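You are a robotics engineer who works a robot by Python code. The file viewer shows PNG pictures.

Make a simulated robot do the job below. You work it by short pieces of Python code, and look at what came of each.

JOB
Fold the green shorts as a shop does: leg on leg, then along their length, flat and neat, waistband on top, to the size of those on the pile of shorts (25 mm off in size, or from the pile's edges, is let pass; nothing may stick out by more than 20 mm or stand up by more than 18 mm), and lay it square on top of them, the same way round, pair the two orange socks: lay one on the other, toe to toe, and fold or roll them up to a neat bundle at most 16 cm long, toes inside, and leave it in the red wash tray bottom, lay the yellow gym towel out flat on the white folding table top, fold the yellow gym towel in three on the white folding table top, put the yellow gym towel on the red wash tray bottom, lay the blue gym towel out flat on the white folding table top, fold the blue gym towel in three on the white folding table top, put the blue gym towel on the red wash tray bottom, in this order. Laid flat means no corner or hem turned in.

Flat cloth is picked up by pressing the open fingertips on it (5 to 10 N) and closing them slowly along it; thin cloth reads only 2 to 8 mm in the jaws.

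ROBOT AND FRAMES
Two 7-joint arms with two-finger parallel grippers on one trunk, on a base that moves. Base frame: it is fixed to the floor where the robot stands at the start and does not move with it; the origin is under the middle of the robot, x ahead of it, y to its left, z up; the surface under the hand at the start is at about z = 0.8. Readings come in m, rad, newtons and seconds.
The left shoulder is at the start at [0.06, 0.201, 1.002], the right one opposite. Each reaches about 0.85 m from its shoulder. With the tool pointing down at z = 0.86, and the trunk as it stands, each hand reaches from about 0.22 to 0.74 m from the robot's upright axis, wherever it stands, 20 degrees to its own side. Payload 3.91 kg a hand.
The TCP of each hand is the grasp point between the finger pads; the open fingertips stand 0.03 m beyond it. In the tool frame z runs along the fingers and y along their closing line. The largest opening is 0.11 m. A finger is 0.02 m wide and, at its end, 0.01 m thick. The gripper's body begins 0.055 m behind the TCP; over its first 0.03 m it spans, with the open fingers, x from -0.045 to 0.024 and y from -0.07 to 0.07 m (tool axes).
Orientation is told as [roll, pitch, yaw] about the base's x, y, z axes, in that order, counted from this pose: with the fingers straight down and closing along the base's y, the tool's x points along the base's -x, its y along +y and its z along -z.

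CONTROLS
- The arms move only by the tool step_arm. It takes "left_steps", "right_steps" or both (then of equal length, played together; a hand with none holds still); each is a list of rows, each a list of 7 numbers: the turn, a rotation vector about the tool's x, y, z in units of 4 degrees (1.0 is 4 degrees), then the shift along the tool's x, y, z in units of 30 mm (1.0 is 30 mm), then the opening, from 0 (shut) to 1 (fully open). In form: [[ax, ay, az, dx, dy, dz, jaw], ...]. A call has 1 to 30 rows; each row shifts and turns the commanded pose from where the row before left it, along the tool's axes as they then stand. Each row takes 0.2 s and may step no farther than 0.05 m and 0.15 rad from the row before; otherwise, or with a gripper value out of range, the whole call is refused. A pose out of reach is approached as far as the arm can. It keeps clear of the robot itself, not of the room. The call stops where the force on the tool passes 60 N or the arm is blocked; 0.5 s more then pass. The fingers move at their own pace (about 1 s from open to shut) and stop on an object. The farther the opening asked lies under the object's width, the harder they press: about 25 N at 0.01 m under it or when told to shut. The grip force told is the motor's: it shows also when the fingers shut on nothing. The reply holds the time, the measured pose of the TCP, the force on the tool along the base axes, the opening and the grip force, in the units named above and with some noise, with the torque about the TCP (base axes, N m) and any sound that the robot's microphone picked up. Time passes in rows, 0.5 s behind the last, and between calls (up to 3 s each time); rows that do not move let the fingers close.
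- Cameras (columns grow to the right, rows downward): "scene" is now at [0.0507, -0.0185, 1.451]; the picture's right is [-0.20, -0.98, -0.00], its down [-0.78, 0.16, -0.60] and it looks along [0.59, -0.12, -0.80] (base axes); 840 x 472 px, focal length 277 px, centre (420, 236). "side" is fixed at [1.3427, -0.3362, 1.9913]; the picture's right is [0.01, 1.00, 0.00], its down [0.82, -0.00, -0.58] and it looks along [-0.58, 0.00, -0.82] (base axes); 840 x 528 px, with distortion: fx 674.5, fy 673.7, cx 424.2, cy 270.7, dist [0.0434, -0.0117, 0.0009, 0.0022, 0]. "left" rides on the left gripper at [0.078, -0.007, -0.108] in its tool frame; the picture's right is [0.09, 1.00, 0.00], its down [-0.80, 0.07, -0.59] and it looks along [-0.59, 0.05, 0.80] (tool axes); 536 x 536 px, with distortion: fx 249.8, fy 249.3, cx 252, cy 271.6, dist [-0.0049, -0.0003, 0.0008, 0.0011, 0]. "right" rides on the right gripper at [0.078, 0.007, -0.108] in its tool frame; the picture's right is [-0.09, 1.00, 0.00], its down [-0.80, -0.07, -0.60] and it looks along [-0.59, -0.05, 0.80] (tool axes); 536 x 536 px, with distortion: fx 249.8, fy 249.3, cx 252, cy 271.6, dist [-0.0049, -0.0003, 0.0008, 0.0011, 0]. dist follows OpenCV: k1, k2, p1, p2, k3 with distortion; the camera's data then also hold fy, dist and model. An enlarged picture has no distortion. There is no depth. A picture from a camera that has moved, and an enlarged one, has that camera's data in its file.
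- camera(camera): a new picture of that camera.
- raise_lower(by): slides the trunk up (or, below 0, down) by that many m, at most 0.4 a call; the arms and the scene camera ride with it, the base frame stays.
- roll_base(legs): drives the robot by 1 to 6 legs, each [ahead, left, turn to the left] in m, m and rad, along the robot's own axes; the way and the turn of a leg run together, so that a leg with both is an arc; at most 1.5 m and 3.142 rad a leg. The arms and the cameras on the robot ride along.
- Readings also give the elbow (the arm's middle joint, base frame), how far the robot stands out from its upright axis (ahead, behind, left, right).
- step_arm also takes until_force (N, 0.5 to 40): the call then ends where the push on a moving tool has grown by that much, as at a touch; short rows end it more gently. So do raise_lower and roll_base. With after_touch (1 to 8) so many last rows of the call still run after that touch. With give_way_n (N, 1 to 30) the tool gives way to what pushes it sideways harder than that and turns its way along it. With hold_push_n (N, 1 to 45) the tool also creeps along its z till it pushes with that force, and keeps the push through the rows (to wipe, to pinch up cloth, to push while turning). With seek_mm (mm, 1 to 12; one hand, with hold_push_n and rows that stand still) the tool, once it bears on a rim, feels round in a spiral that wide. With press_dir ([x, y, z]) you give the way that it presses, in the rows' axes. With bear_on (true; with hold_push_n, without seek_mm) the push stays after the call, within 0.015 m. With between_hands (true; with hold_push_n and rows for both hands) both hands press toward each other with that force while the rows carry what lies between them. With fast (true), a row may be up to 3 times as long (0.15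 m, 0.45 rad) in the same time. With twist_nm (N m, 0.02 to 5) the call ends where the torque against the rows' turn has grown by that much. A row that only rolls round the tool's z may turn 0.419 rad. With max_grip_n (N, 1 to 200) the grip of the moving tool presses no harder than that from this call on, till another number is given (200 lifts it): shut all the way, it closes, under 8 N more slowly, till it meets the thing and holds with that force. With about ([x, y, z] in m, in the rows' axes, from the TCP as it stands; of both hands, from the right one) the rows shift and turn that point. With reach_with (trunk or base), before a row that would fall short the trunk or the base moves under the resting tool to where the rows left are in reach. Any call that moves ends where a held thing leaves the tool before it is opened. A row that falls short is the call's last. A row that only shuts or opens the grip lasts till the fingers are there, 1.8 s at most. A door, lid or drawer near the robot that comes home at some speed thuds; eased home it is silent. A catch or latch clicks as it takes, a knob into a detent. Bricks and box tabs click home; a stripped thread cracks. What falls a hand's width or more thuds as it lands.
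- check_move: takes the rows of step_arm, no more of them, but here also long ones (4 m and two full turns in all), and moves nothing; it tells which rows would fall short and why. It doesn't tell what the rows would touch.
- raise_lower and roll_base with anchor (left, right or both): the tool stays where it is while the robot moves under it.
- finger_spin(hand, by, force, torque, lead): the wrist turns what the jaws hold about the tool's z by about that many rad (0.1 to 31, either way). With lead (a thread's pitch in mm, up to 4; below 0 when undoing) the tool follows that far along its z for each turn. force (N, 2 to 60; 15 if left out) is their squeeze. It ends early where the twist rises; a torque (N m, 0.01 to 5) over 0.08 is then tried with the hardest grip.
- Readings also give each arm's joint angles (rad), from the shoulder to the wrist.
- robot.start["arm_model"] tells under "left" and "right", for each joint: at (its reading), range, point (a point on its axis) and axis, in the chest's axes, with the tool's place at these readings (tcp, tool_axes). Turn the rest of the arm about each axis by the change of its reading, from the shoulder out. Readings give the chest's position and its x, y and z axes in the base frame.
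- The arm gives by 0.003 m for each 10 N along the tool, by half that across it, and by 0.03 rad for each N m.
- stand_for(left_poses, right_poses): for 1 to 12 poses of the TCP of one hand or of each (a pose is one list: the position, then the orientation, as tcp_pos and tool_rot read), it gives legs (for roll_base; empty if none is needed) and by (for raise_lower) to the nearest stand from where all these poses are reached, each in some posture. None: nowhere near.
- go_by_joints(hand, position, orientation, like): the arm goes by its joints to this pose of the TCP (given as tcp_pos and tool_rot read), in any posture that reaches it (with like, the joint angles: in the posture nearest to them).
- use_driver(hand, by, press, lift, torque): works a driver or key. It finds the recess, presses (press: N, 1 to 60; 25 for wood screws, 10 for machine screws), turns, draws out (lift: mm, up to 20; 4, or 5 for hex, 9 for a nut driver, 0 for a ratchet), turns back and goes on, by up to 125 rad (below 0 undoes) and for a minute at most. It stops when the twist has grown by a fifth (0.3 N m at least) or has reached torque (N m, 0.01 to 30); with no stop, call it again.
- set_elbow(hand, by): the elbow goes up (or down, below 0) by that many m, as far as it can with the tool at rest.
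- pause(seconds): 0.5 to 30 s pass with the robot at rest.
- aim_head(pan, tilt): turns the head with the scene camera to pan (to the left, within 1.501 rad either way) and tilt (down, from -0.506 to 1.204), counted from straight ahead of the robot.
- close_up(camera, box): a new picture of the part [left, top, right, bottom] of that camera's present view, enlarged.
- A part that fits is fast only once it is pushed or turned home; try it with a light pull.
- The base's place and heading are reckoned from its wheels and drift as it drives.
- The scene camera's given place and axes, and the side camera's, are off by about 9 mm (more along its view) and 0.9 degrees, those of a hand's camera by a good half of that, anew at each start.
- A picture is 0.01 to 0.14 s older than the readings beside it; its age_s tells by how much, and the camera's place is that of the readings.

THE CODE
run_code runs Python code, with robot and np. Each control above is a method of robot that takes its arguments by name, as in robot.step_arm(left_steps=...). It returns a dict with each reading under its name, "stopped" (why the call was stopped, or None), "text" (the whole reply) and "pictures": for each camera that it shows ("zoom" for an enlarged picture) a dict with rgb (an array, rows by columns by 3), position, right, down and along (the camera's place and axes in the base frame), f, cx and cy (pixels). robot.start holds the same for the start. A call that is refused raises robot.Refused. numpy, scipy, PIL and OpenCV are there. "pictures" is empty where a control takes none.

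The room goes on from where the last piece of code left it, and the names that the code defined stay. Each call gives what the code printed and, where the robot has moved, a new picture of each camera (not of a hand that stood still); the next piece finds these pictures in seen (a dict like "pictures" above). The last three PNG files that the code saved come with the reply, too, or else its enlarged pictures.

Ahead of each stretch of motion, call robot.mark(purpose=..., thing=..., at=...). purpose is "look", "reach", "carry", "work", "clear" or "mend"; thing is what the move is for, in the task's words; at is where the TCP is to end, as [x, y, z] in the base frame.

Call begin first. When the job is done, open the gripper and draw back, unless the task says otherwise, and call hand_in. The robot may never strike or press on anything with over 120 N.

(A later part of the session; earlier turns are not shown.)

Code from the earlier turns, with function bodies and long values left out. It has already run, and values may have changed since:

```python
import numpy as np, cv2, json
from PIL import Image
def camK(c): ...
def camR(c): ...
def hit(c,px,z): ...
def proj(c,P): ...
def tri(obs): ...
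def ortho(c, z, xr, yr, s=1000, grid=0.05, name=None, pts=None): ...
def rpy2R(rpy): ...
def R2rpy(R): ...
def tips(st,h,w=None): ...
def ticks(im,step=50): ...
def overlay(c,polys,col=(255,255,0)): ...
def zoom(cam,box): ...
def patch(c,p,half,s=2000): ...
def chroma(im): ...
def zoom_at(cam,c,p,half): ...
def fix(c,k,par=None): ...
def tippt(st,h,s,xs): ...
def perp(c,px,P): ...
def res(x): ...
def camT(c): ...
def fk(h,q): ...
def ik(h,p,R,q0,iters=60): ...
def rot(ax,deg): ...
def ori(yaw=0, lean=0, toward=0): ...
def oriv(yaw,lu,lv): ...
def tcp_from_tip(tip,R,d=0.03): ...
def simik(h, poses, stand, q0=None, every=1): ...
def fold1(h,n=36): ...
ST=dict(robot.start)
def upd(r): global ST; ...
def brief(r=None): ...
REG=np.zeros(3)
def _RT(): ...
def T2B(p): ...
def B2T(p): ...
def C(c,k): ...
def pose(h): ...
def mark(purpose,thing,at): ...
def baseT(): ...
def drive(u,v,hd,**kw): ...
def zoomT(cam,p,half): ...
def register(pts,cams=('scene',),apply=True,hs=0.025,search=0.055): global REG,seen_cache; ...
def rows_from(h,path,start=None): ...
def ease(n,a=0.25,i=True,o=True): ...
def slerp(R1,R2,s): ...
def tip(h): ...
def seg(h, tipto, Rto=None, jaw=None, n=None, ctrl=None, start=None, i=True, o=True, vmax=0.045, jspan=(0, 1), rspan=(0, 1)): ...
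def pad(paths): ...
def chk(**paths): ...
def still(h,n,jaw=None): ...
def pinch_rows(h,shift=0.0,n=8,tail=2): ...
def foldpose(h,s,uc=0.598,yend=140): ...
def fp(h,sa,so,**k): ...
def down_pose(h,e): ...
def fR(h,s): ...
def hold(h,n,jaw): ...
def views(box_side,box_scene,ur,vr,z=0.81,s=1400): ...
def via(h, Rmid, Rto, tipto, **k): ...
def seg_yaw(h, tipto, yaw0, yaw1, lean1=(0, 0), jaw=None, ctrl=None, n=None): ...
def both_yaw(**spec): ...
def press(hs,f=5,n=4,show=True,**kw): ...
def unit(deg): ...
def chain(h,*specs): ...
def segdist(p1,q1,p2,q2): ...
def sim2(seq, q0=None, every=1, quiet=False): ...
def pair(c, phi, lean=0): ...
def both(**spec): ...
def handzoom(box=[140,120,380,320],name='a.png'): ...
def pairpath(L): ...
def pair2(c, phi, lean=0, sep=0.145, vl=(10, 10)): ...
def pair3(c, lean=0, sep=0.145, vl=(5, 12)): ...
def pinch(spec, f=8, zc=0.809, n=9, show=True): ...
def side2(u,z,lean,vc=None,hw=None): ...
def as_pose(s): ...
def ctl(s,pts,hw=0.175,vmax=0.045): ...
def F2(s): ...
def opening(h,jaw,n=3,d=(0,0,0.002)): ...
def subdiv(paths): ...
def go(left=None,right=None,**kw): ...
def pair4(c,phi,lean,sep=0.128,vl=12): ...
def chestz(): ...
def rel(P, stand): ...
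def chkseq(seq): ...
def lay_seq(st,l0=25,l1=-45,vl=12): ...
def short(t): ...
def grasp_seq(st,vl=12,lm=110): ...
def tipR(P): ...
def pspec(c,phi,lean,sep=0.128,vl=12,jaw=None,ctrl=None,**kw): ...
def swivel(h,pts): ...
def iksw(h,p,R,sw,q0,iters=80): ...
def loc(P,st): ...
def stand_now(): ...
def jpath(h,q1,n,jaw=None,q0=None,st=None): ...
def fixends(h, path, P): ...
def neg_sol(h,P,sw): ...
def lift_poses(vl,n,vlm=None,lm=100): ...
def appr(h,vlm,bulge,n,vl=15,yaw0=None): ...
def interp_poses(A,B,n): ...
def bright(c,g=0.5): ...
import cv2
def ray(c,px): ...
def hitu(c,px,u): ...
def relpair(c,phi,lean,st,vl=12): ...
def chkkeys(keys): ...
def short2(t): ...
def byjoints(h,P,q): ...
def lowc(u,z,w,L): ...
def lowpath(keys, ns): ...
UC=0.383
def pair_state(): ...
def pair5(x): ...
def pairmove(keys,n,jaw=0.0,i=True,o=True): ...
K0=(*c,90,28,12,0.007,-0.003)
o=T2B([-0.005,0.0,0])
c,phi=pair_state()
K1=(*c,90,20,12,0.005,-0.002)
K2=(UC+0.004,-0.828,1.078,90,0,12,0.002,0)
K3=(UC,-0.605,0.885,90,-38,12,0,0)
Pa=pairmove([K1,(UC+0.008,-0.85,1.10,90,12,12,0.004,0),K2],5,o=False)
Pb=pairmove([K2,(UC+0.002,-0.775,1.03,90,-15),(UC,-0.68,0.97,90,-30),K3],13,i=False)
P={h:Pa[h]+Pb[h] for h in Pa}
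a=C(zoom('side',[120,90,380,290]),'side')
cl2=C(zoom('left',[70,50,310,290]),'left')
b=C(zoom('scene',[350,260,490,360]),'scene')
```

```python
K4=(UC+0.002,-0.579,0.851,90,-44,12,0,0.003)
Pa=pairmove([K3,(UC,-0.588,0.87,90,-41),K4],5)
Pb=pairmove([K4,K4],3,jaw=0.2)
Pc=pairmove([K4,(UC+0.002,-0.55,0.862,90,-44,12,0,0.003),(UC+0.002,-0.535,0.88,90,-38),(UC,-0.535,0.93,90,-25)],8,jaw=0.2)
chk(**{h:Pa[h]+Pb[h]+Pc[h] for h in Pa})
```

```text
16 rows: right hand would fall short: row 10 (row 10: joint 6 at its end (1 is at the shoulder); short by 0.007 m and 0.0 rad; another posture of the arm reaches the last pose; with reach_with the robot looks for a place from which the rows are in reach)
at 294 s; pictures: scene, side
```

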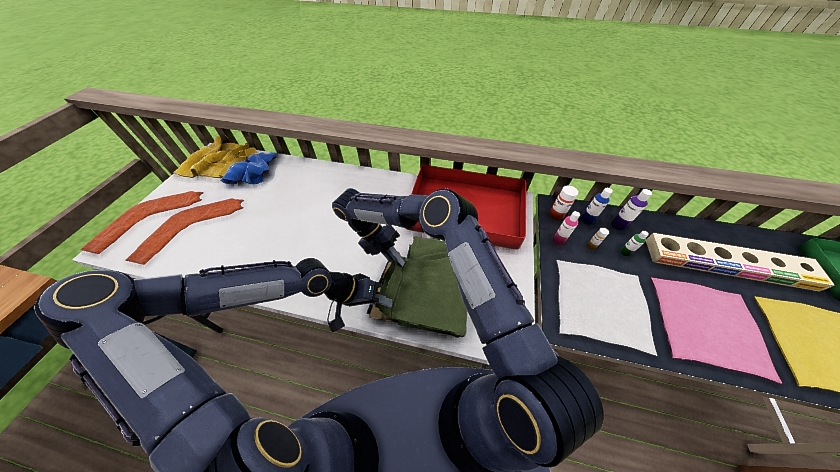

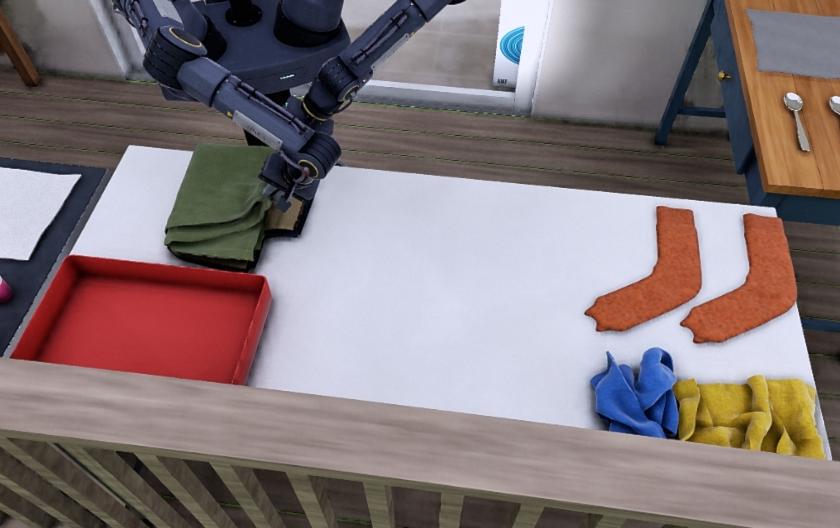

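```python
K4=(UC+0.002,-0.579,0.851,90,-41,12,0,0.003)
Pa=pairmove([K3,(UC,-0.588,0.87,90,-40),K4],5)
Pb=pairmove([K4,K4],3,jaw=0.22)
Pc=pairmove([K4,(UC+0.002,-0.552,0.864,90,-37,12,0,0.003),(UC+0.002,-0.535,0.885,90,-30),(UC,-0.54,0.94,90,-15)],8,jaw=0.22)
t=robot.check_move(**{h+'_steps':rows_from(h,Pa[h]+Pb[h]+Pc[h]) for h in Pa})['text'];print(t)
if 'every' in t:
    mark('work','green shorts',[UC,-0.56,0.875]);r=go(**Pa)
    mark('clear','green shorts',[UC,-0.53,0.97]);r=go(**{h:Pb[h]+Pc[h] for h in Pa})
a=C(zoom('side',[120,90,380,290]),'side');Image.fromarray(ticks(a['rgb'])).save('a.png')
b=C(zoom('scene',[340,220,500,350]),'scene');Image.fromarray(ticks(b['rgb'])).save('b.png')
_=ortho(b,0.848,(0.22,0.7),(-0.9,-0.4),s=1800,name='c.png')
```

```text
every row is in reach
left tipT [ 0.323  -0.5807  0.851 ] z [ 0.21 -0.64 -0.74] w 0.0058 F [0.2, -0.7, 0.3] q [ 0.75  1.29  0.88  1.96 -1.08  0.57  0.4 ]
right tipT [ 0.4468 -0.5773  0.8511] z [-0.21 -0.64 -0.74] w 0.0058 F [0.4, -0.2, 0.2] q [-0.3   1.7   0.47  0.48 -0.98  1.96 -1.96]
base [-0.1324, -0.7476, 0.288] chest z 1.1407 t 295.9
  left miss mm [-0.  -0.2 -0. ] deg 0.1
  right miss mm [-0.1  0.2  0.1] deg 0.3
left tipT [ 0.3212 -0.5389  0.9404] z [ 0.21 -0.25 -0.94] w 0.0238 F [0.7, -0.1, -0.2] q [ 0.48  0.83  0.9   2.08 -1.15  0.73  0.77]
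right tipT [ 0.4452 -0.541   0.9404] z [-0.21 -0.25 -0.95] w 0.0238 F [-0.2, 0.2, 0.3] q [-0.16  1.3   0.64  0.96 -0.86  1.63 -1.86]
base [-0.1324, -0.7476, 0.29] chest z 1.1402 t 298.6
  left miss mm [0.1 1.1 0.4] deg 0.2
  right miss mm [ 0.1 -1.1  0.5] deg 0.1
at 299 s; pictures: scene, right, left, side, a.png, b.png, c.png
```

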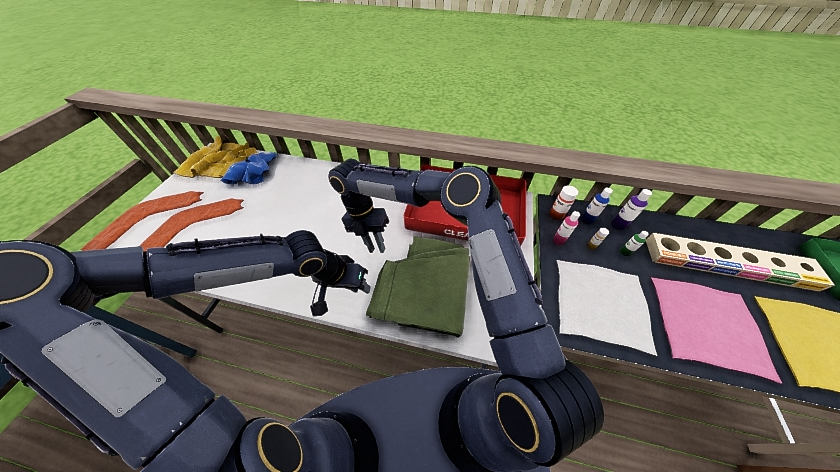

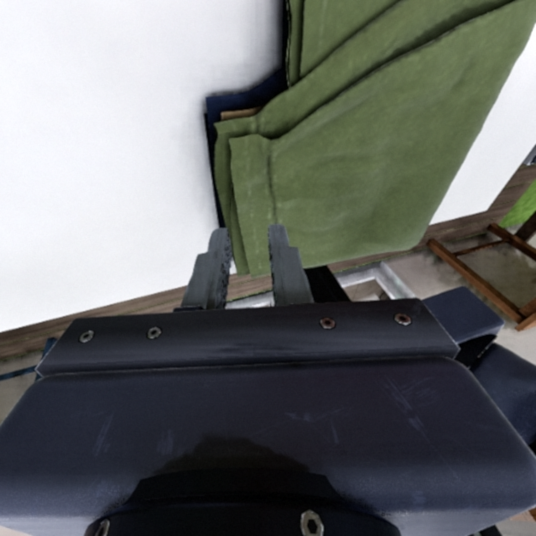

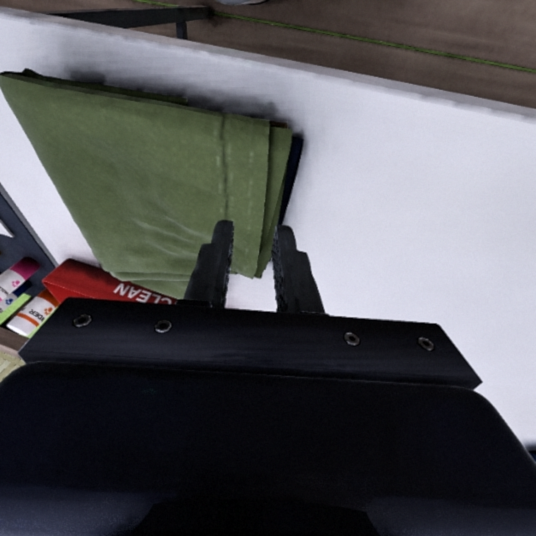

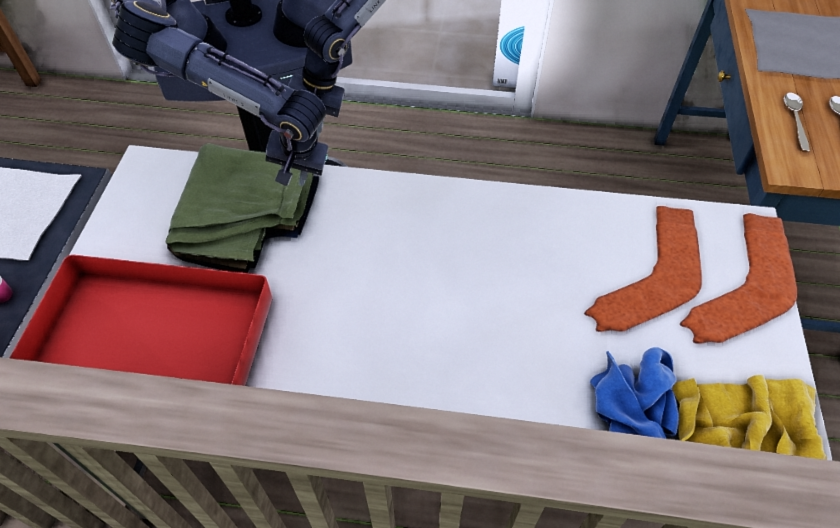

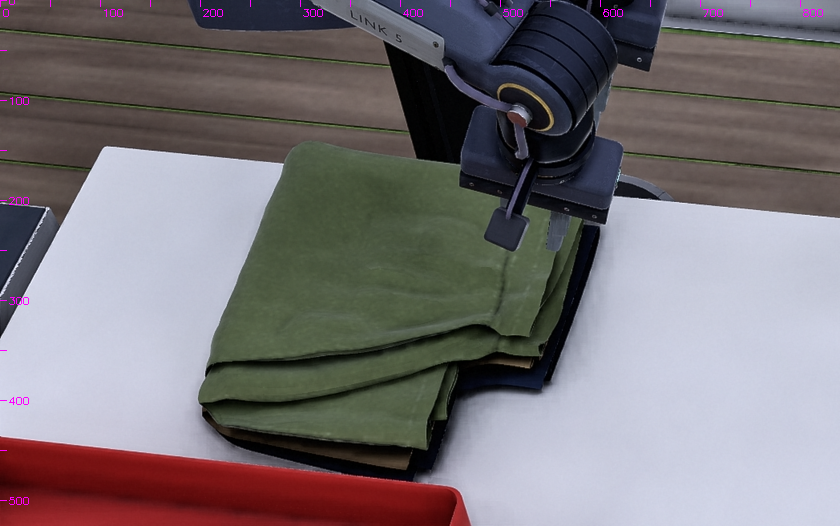

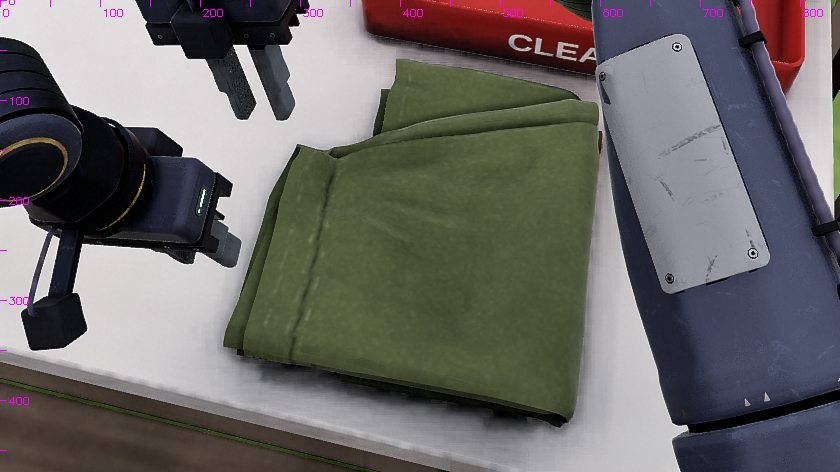

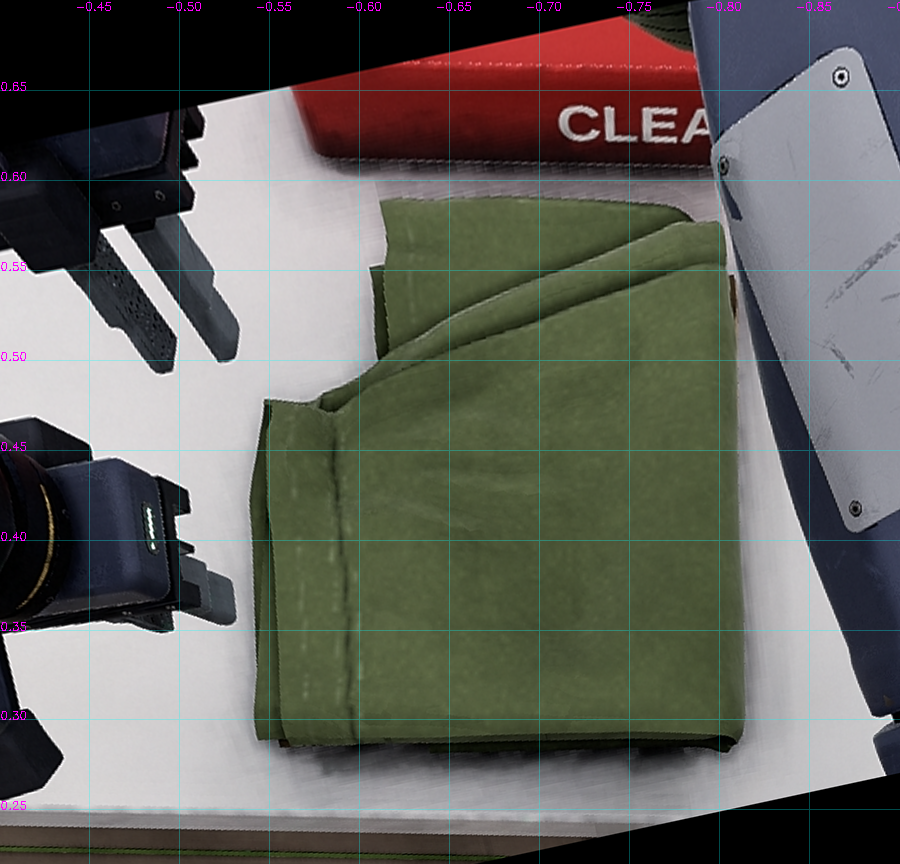

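```python
cr2=C(zoom('right',[180,0,536,356]),'right');cl2=C(zoom('left',[0,30,320,350]),'left')
def zp(box,px,W=536): return ((px[0]-box[0])*W/(box[2]-box[0]),(px[1]-box[1])*W/(box[3]-box[1]))
print('wb outer',tri([(a,(530,336)),(b,(302,145)),(cr2,zp([180,0,536,356],(230,139)))]))
print('wb seam outer',tri([(a,(492,327)),(b,(334,157)),(cr2,zp([180,0,536,356],(270,139)))]))
print('wb near',tri([(b,(243,350)),(cl2,zp([0,30,320,350],(270,121)))]))
print('crease far',tri([(a,(212,360)),(b,(594,124))]))
print('crease near',tri([(a,(305,143)),(b,(562,412))]))
print('hem far',tri([(a,(426,447)),(b,(397,59))]))
Image.fromarray(bright(cr2,0.7)).resize((1000,1000),Image.LANCZOS).save('a.png');Image.fromarray(bright(cl2,0.6)).resize((1000,1000),Image.LANCZOS).save('b.png')
b2=C(zoom('scene',[355,285,475,353]),'scene');Image.fromarray(bright(b2,0.55)).save('c.png')
```

```text
wb outer (array([ 0.4747, -0.5535,  0.8536]), [0.0019, 0.0005, 0.0017])
wb seam outer (array([ 0.469 , -0.5859,  0.854 ]), [0.0029, 0.0023, 0.001])
wb near (array([ 0.2881, -0.5584,  0.8432]), [0.0025, 0.0025])
crease far (array([ 0.5414, -0.8001,  0.8652]), [0.0007, 0.0007])
crease near (array([ 0.2888, -0.8047,  0.8616]), [0.0008, 0.0008])
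hem far (array([ 0.59  , -0.6123,  0.8454]), [0.0007, 0.0007])
at 299 s; pictures: a.png, b.png, c.png
```

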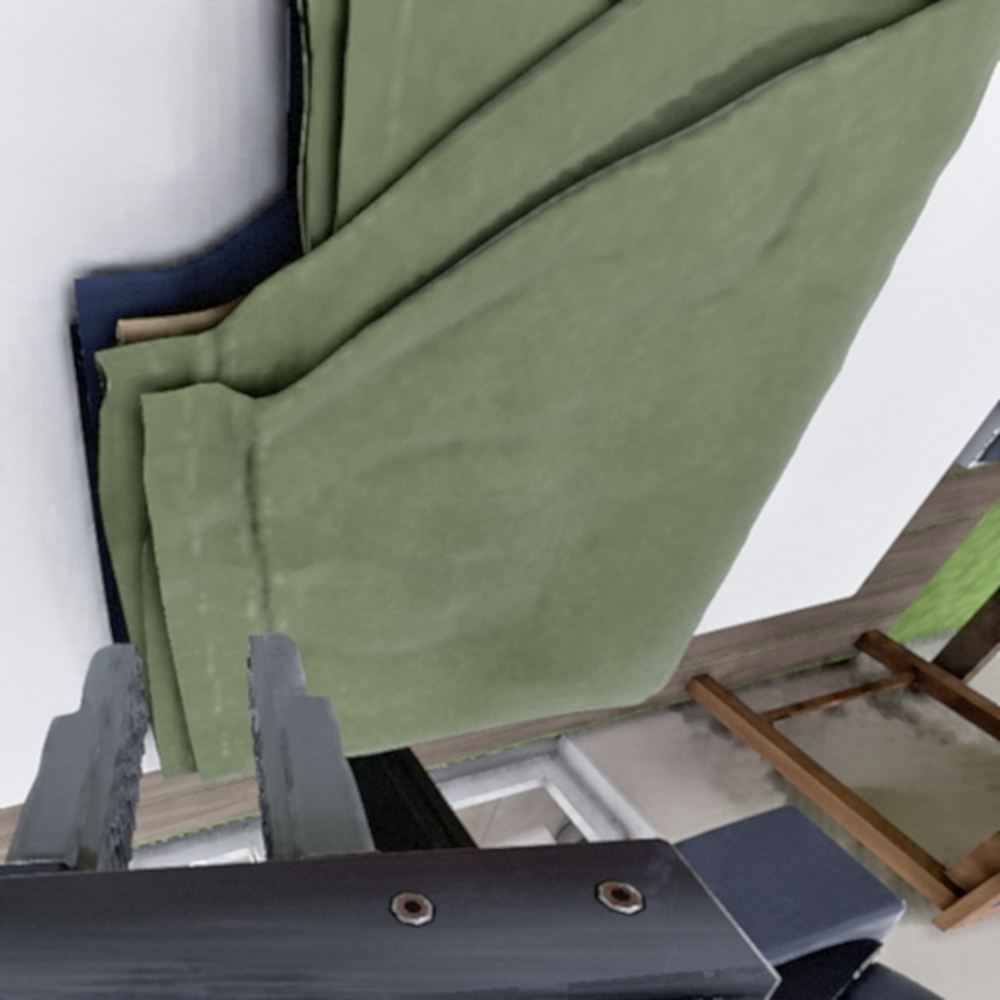

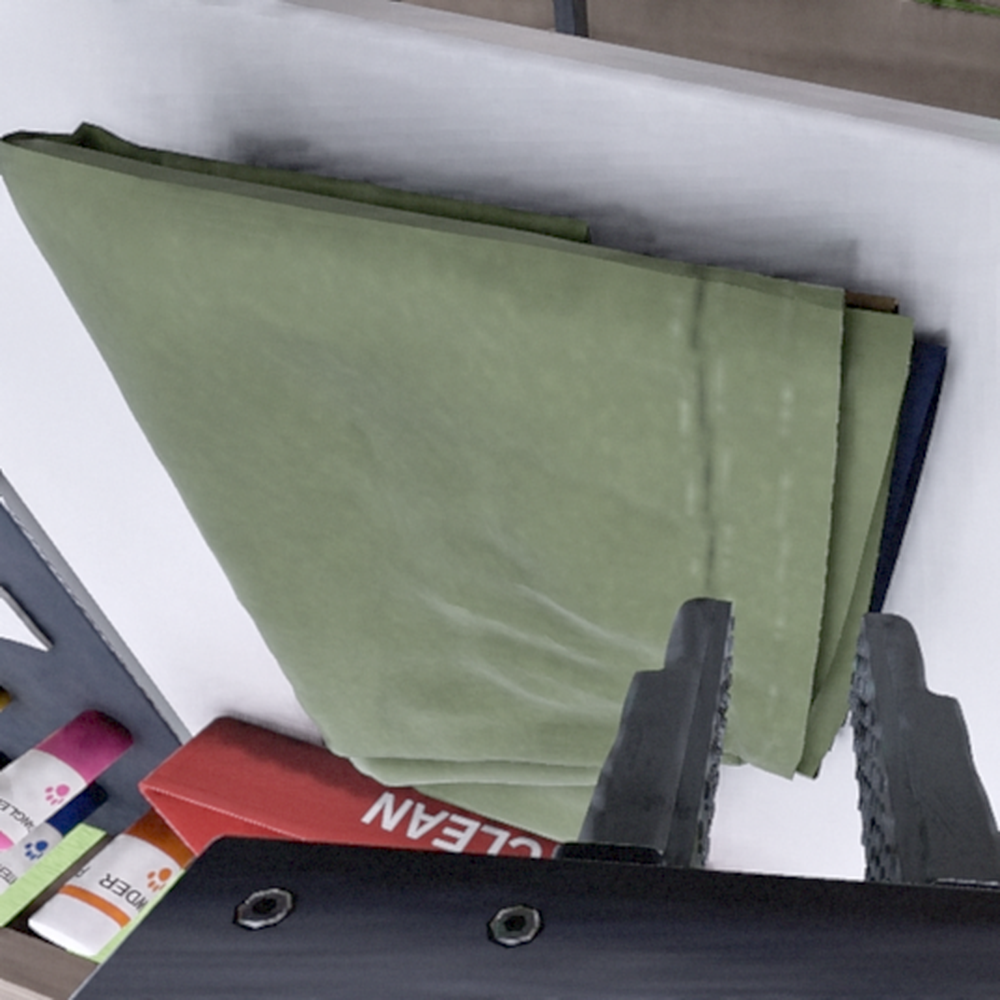

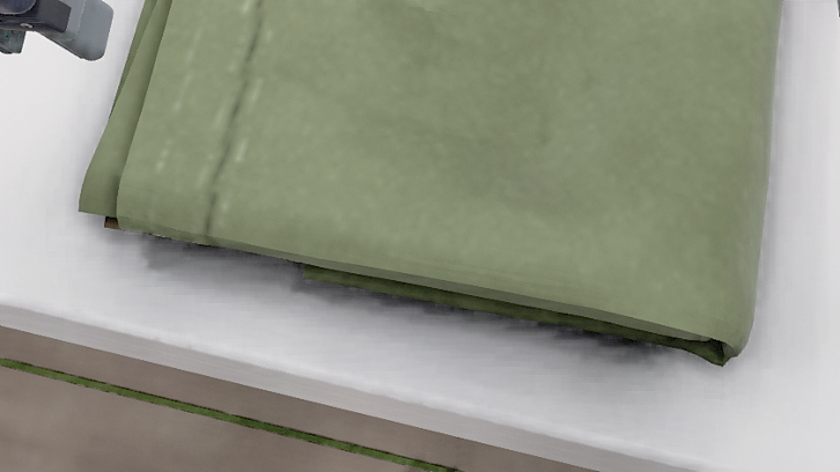

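```python
from scipy import ndimage as ndi
def orth(c,z,ur,vr,s,img=None):
    U=ur[1]-(np.arange(int((ur[1]-ur[0])*s))+.5)/s;V=vr[1]-(np.arange(int((vr[1]-vr[0])*s))+.5)/s
    UU,VV=np.meshgrid(U,V,indexing='ij');p=proj(c,np.c_[UU.ravel(),VV.ravel(),np.full(UU.size,z)]).astype(np.float32)
    return cv2.remap(c['rgb'] if img is None else img,p[:,0].reshape(UU.shape),p[:,1].reshape(UU.shape),cv2.INTER_LINEAR),U,V
def sweep(cams,ur,vr,zs,s=1000,win=10,dv=0):
    G=[np.log(c['rgb'].astype(np.float32).mean(2)+8) for c in cams];sc=[]
    for z in zs:
        F=[]
        for i,(c,g) in enumerate(zip(cams,G)):
            o,U,V=orth(c,z,ur,(vr[0]+dv*(i>0),vr[1]+dv*(i>0)+1e-9),s,g);f=ndi.gaussian_filter(o,1.2)-ndi.gaussian_filter(o,4.5);f/=np.sqrt(ndi.gaussian_filter(f*f,win/2)+1e-6);F.append(f)
        n=min(f.shape[1] for f in F);sc.append(ndi.gaussian_filter(F[0][:,:n]*F[1][:,:n],win))
    sc=np.array(sc);return zs[sc.argmax(0)],sc.max(0),U,V
def grab(cam,box,n=4):
    cs_=[C(zoom(cam,box),cam) for _ in range(n)];c=cs_[0];c['rgb']=np.mean([x['rgb'] for x in cs_],0).astype(np.uint8);return c
a=grab('side',[160,130,330,270]);b=grab('scene',[355,225,485,345])
best=None
for dv in(-0.003,-0.001,0.001,0.003):
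    Z,Q,U,V=sweep([a,b],(0.28,0.60),(-0.83,-0.53),np.arange(0.83,0.878,0.001),dv=dv);print(dv,Q.mean())
    if best is None or Q.mean()>best[0]:best=(Q.mean(),Z,Q)
_,Z,Q=best
print('     ',' '.join('%5.2f'%v for v in V[10::20]))
for i in range(10,len(U),20):print('%.2f '%U[i],' '.join(('%5d'%round((Z[i,j]-0.824)*1000) if Q[i,j]>0.3 else '    .') for j in range(10,Z.shape[1],20)))
Image.fromarray(a['rgb']).save('a.png')
```

```text
-0.003 0.28933772
-0.001 0.28719443
0.001 0.2896397
0.003 0.29706013
      -0.54 -0.56 -0.58 -0.60 -0.62 -0.64 -0.66 -0.68 -0.70 -0.72 -0.74 -0.76 -0.78 -0.80 -0.82
0.59      .     .    54     .     .    27     9    10    28    10    33    33     8     .     .
0.57      .     .     .     .     .     .     .     .     .     .    23     .     .     .     .
0.55      .     .     .     6     .     .    23    23    22     7     7     8    41    40     .
0.53      .     .     .     .    24    23    24     9    48    35    35    38    40     .     .
0.51      .     .     .     .    23    13    34    33    34     6     6     .     .     .    36
0.49      .     .     .     .     .    35    18    18     .     .     .    39     .    41    36
0.47      .     .     .     .     .    18    17     .     .     .     .     .     .    38    36
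0.45     32    33     .    31     .    31    31     .     .     .     .     .     .    38    37
0.43     32    33    31    30    30    31    30    18    17     .     .     .     .    40    37
0.41     31    31     .    32     .    32    18    54     .     .     .     .     .    39    37
0.39      .    28     .     .     .     .     .     .     .     .     .     .     .    39    37
0.37     36    47     .     .     .     .     .     .     .     .     .     .     .    38    37
0.35      .     .     .    37     .     .    31    29     .     .     .     .     .    38    35
0.33      .     .     .    34     .     .     .     .     .     .     .     .     .     .    34
0.31     48     .     .    33     .     .     .     .     .     .     .     .     .     .    31
0.29     44     .     .    29     .    39     .    29    30    17    33    34    36     .     .
at 299 s; pictures: a.png
```

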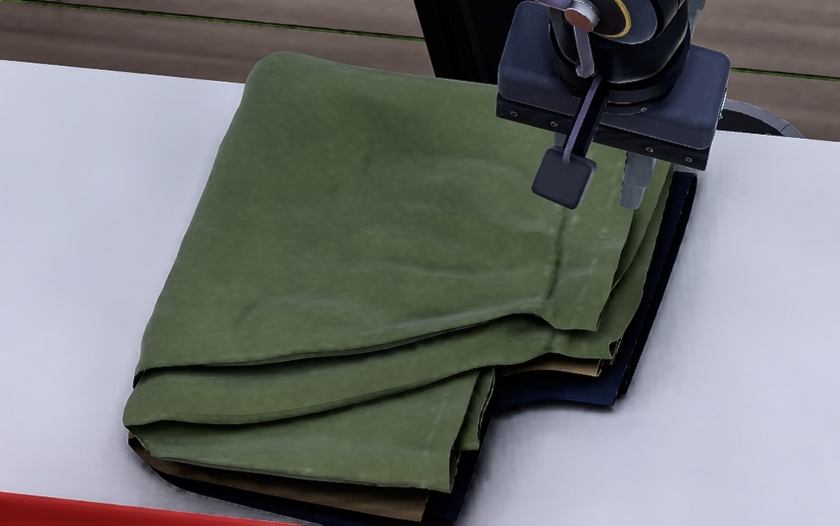

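```python
a=grab('side',[560,185,840,360]);Image.fromarray(ticks(a['rgb'])).save('a.png')
_=ortho(a,0.806,(0.24,0.72),(0.02,0.56),s=2000,name='b.png')
a2=grab('side',[570,330,840,480]);Image.fromarray(ticks(a2['rgb'])).save('c.png')
```

```text
at 299 s; pictures: a.png, b.png, c.png
```

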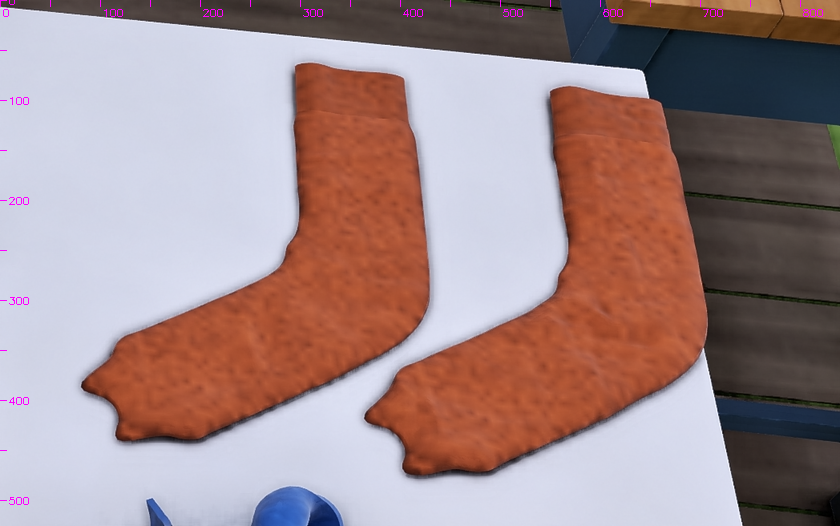

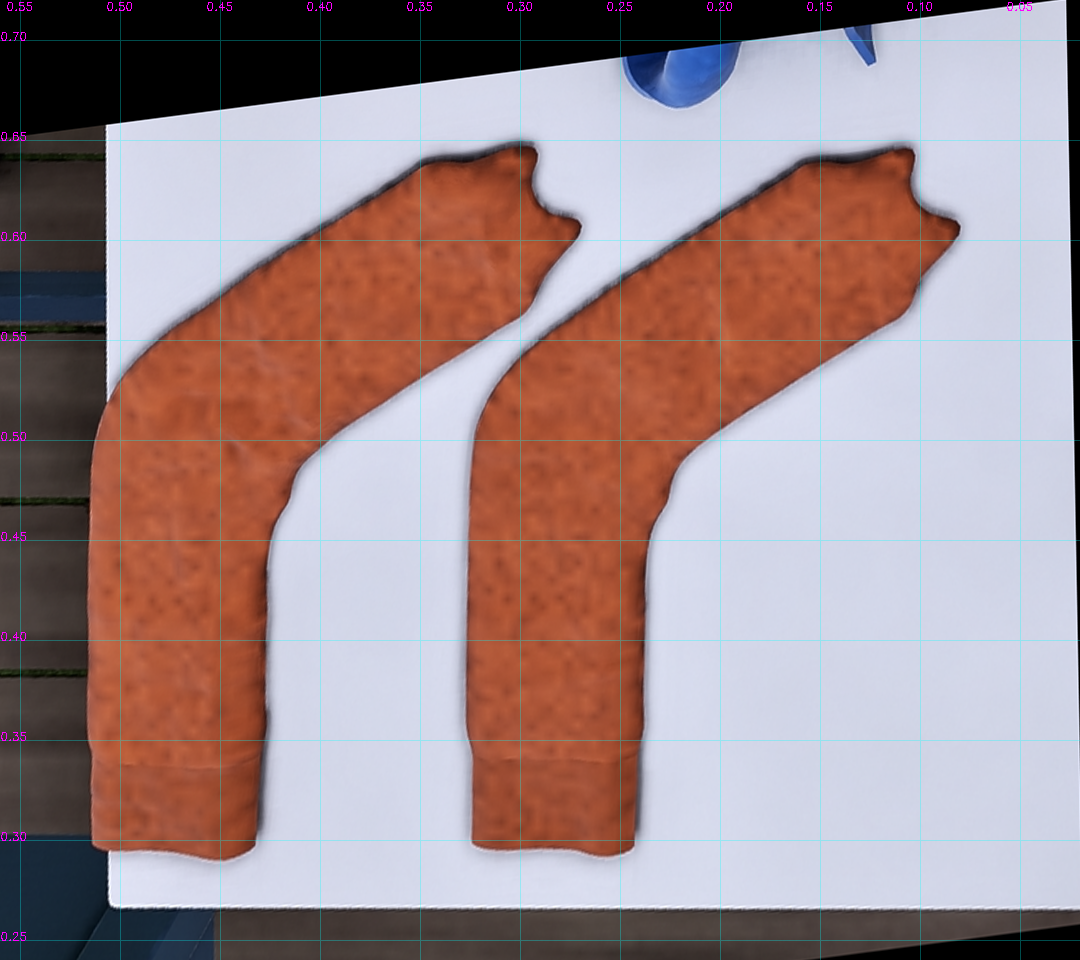

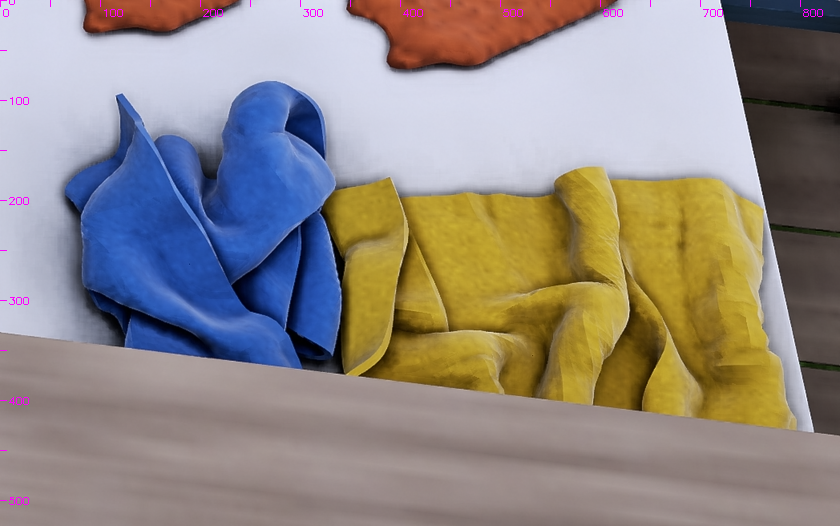

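```python
a=C(zoom('side',[600,0,840,240]),'side');Image.fromarray(ticks(a['rgb'])).save('a.png')
b=C(zoom('scene',[0,230,300,472]),'scene');Image.fromarray(ticks(b['rgb'])).save('b.png')
Image.fromarray(ticks(C(zoom('scene',[60,120,300,280]),'scene')['rgb'])).save('c.png')
s_=C(robot.camera(camera='side')['pictures']['side'],'side')
for z in(0.74,0.78,0.82):print(z,hit(s_,[(768,192),(725,0),(839,198)],z).round(3).tolist())
print('leg foot',hit(s_,[(660,143),(745,205)],0.0).round(3).tolist())
sc=C(robot.camera(camera='scene')['pictures']['scene'],'scene')
print(tri([(s_,(768,192)),(sc,(57,282))]))
print(ST['stands out'])
```

```text
0.74 [[0.156, 0.534, 0.74], [-0.638, 0.523, 0.74], [0.155, 0.696, 0.74]]
0.78 [[0.194, 0.512, 0.78], [-0.574, 0.501, 0.78], [0.193, 0.669, 0.78]]
0.82 [[0.233, 0.49, 0.82], [-0.51, 0.48, 0.82], [0.232, 0.642, 0.82]]
leg foot [[-0.783, 0.548, 0.0], [-0.482, 0.844, 0.0]]
(array([0.2045, 0.5057, 0.7879]), [0.0021, 0.0021])
[0.65, 0.29, 0.47, 0.29]
at 299 s; pictures: a.png, b.png, c.png
```

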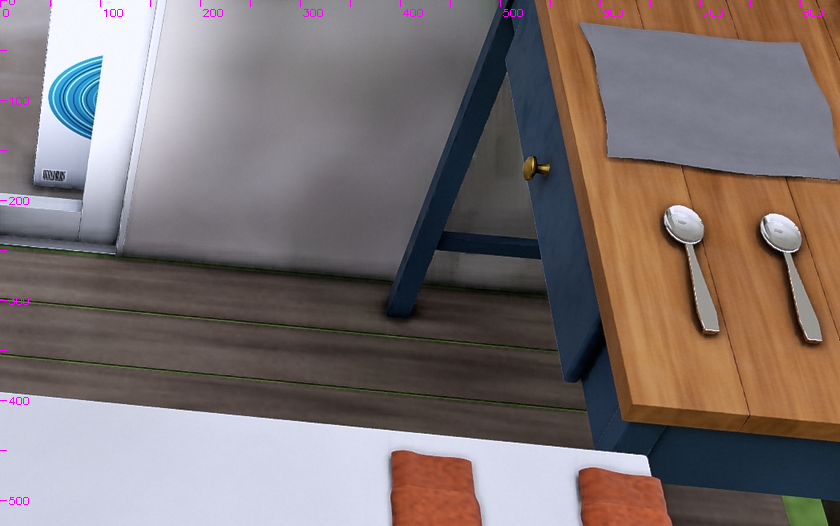

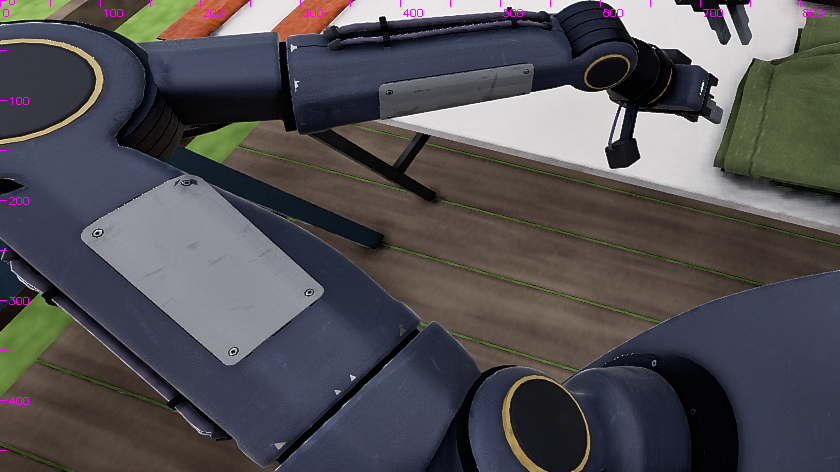

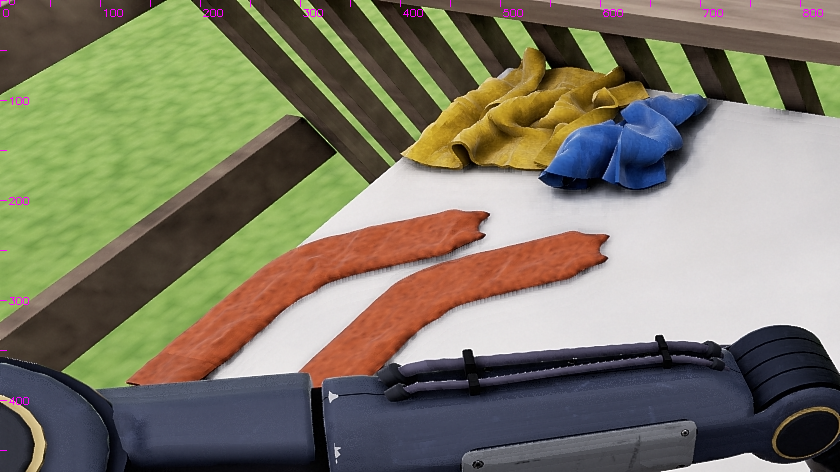

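```python
print('left rail top',hit(sc,[(68,98),(0,143),(82,107),(0,170)],0.96).round(3).tolist())
SS=(0.0,0.11,25,1.142)
E2=np.array([0.527,-0.85,0])
def sockpose(at,yaw,lean,tow,z=0.805):
    R=ori(yaw,lean,tow);return (tcp_from_tip(np.array([at[0],at[1],z]),R),R)
cuffB=np.array([0.308,0.472]);toeB=np.array([0.612,0.303])
seq=[]
for dv,z,du in((0,0.88,0),(0,0.805,0),(0,0.98,0),(-0.08,0.98,0.10),(-0.19,0.81,0)):
    seq.append((SS,sockpose(cuffB+[du,dv],-90,8,0,z),sockpose(toeB+[du,dv],32,8,122,z)))
print(chkseq(seq))
```

```text
left rail top [[0.969, 1.154, 0.96], [0.618, 1.065, 0.96], [0.914, 1.009, 0.96], [0.489, 0.881, 0.96]]
every row is in reach
at 299 s; pictures: scene, side
```

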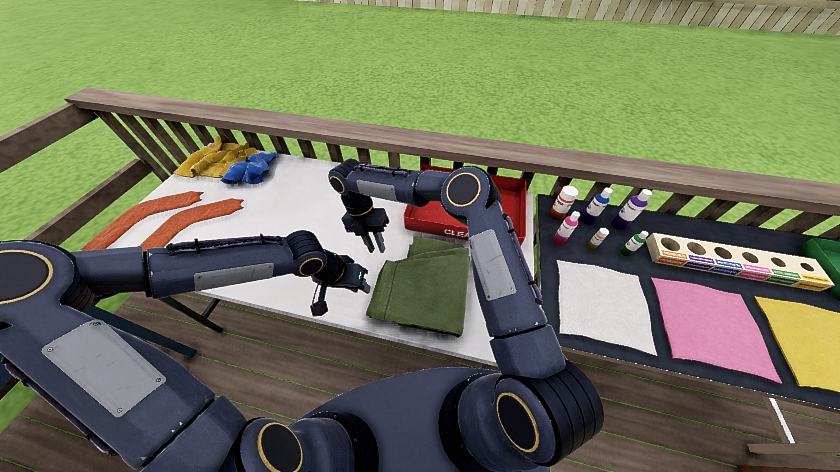

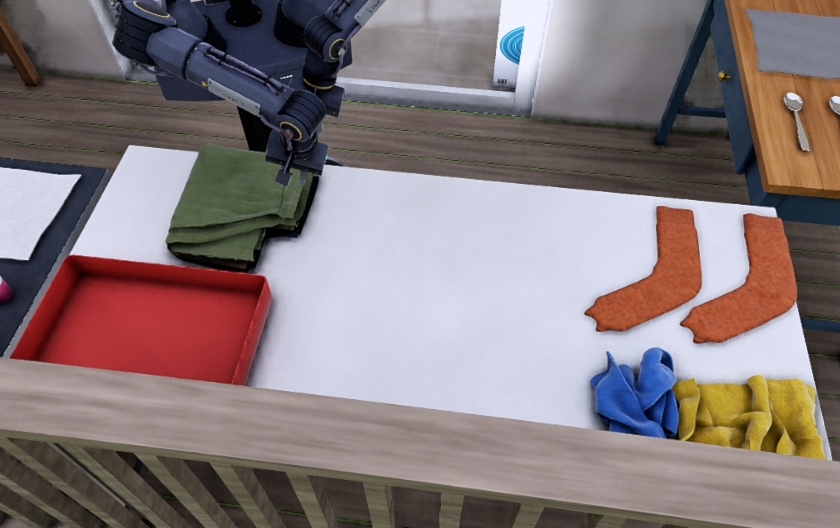

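```python
mark('reach','orange socks',[0.31,0.47,0.90])
r=drive(0.0,0.11,25);brief(r);print(baseT())
if not r['stopped']:
    P=both_yaw(left=dict(tipto=[0.305,0.472,0.875],yaw0=0,yaw1=-90,lean1=(8,0),jaw=0.04/0.11),right=dict(tipto=[0.612,0.303,0.875],yaw0=180,yaw1=32,lean1=(8,122),jaw=0.04/0.11))
    chk(**P)
```

```text
left tipT [0.351  0.2939 0.9404] z [ 0.21 -0.26 -0.94] w 0.0238 F [0.5, -0.1, -0.2] q [ 0.48  0.83  0.9   2.08 -1.15  0.73  0.77]
right tipT [0.4753 0.292  0.9406] z [-0.21 -0.25 -0.94] w 0.0238 F [0.5, -0.4, 0.5] q [-0.16  1.31  0.64  0.95 -0.86  1.63 -1.86]
base [0.0124, 0.0761, 0.277] chest z 1.1402 t 303.2
(np.float64(0.005943865344251865), np.float64(0.07737912420054743), np.float64(23.680930925123803))
24 rows: every row is in reach
at 303 s; pictures: scene, right, left, side
```

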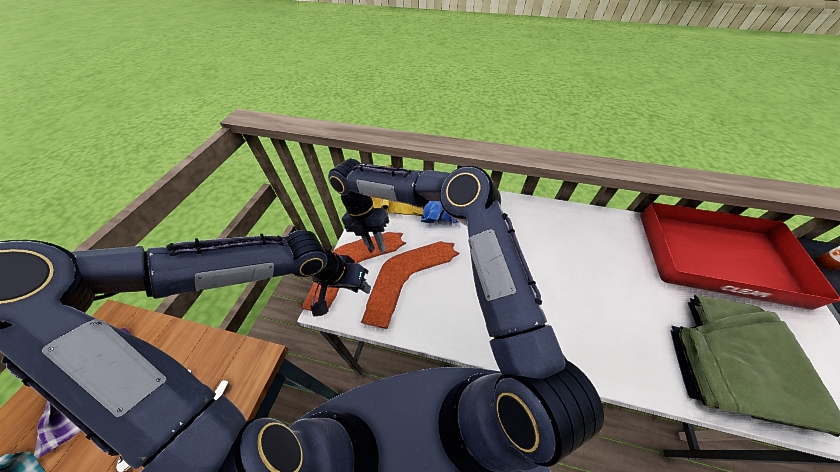

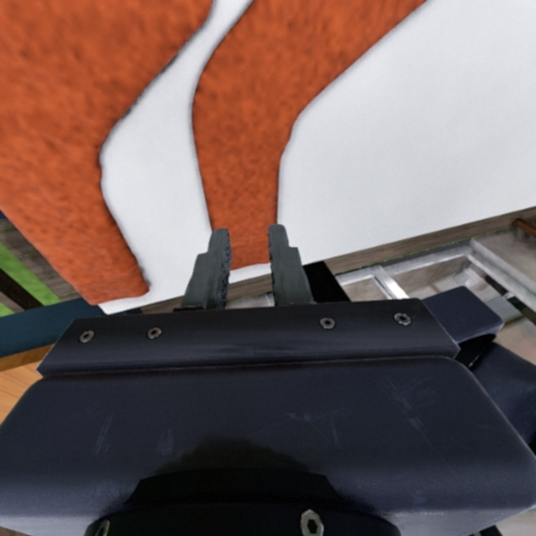

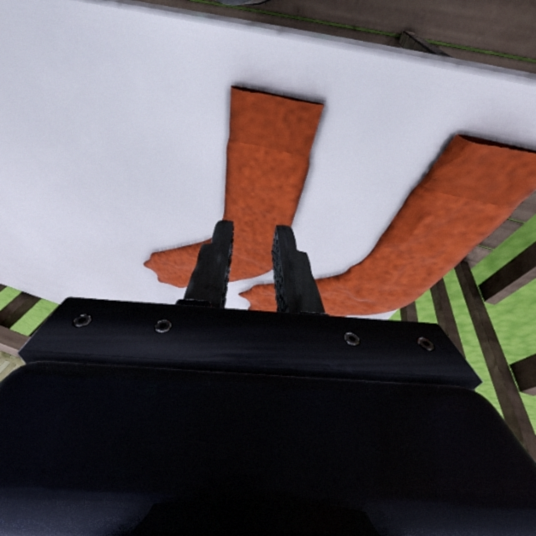

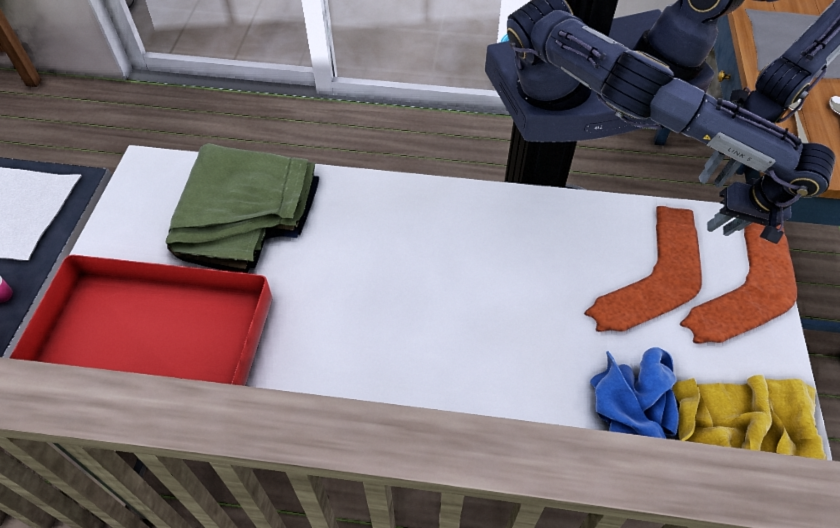

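```python
b=C(zoom('scene',[290,200,480,345]),'scene');_=ortho(b,0.806,(0.24,0.72),(0.02,0.56),s=2000,name='b.png')
cl2=C(robot.camera(camera='left')['pictures']['left'],'left');_=ortho(cl2,0.806,(0.24,0.72),(0.02,0.56),s=2000,name='a.png')
```

```text
at 303 s; pictures: b.png, a.png
```

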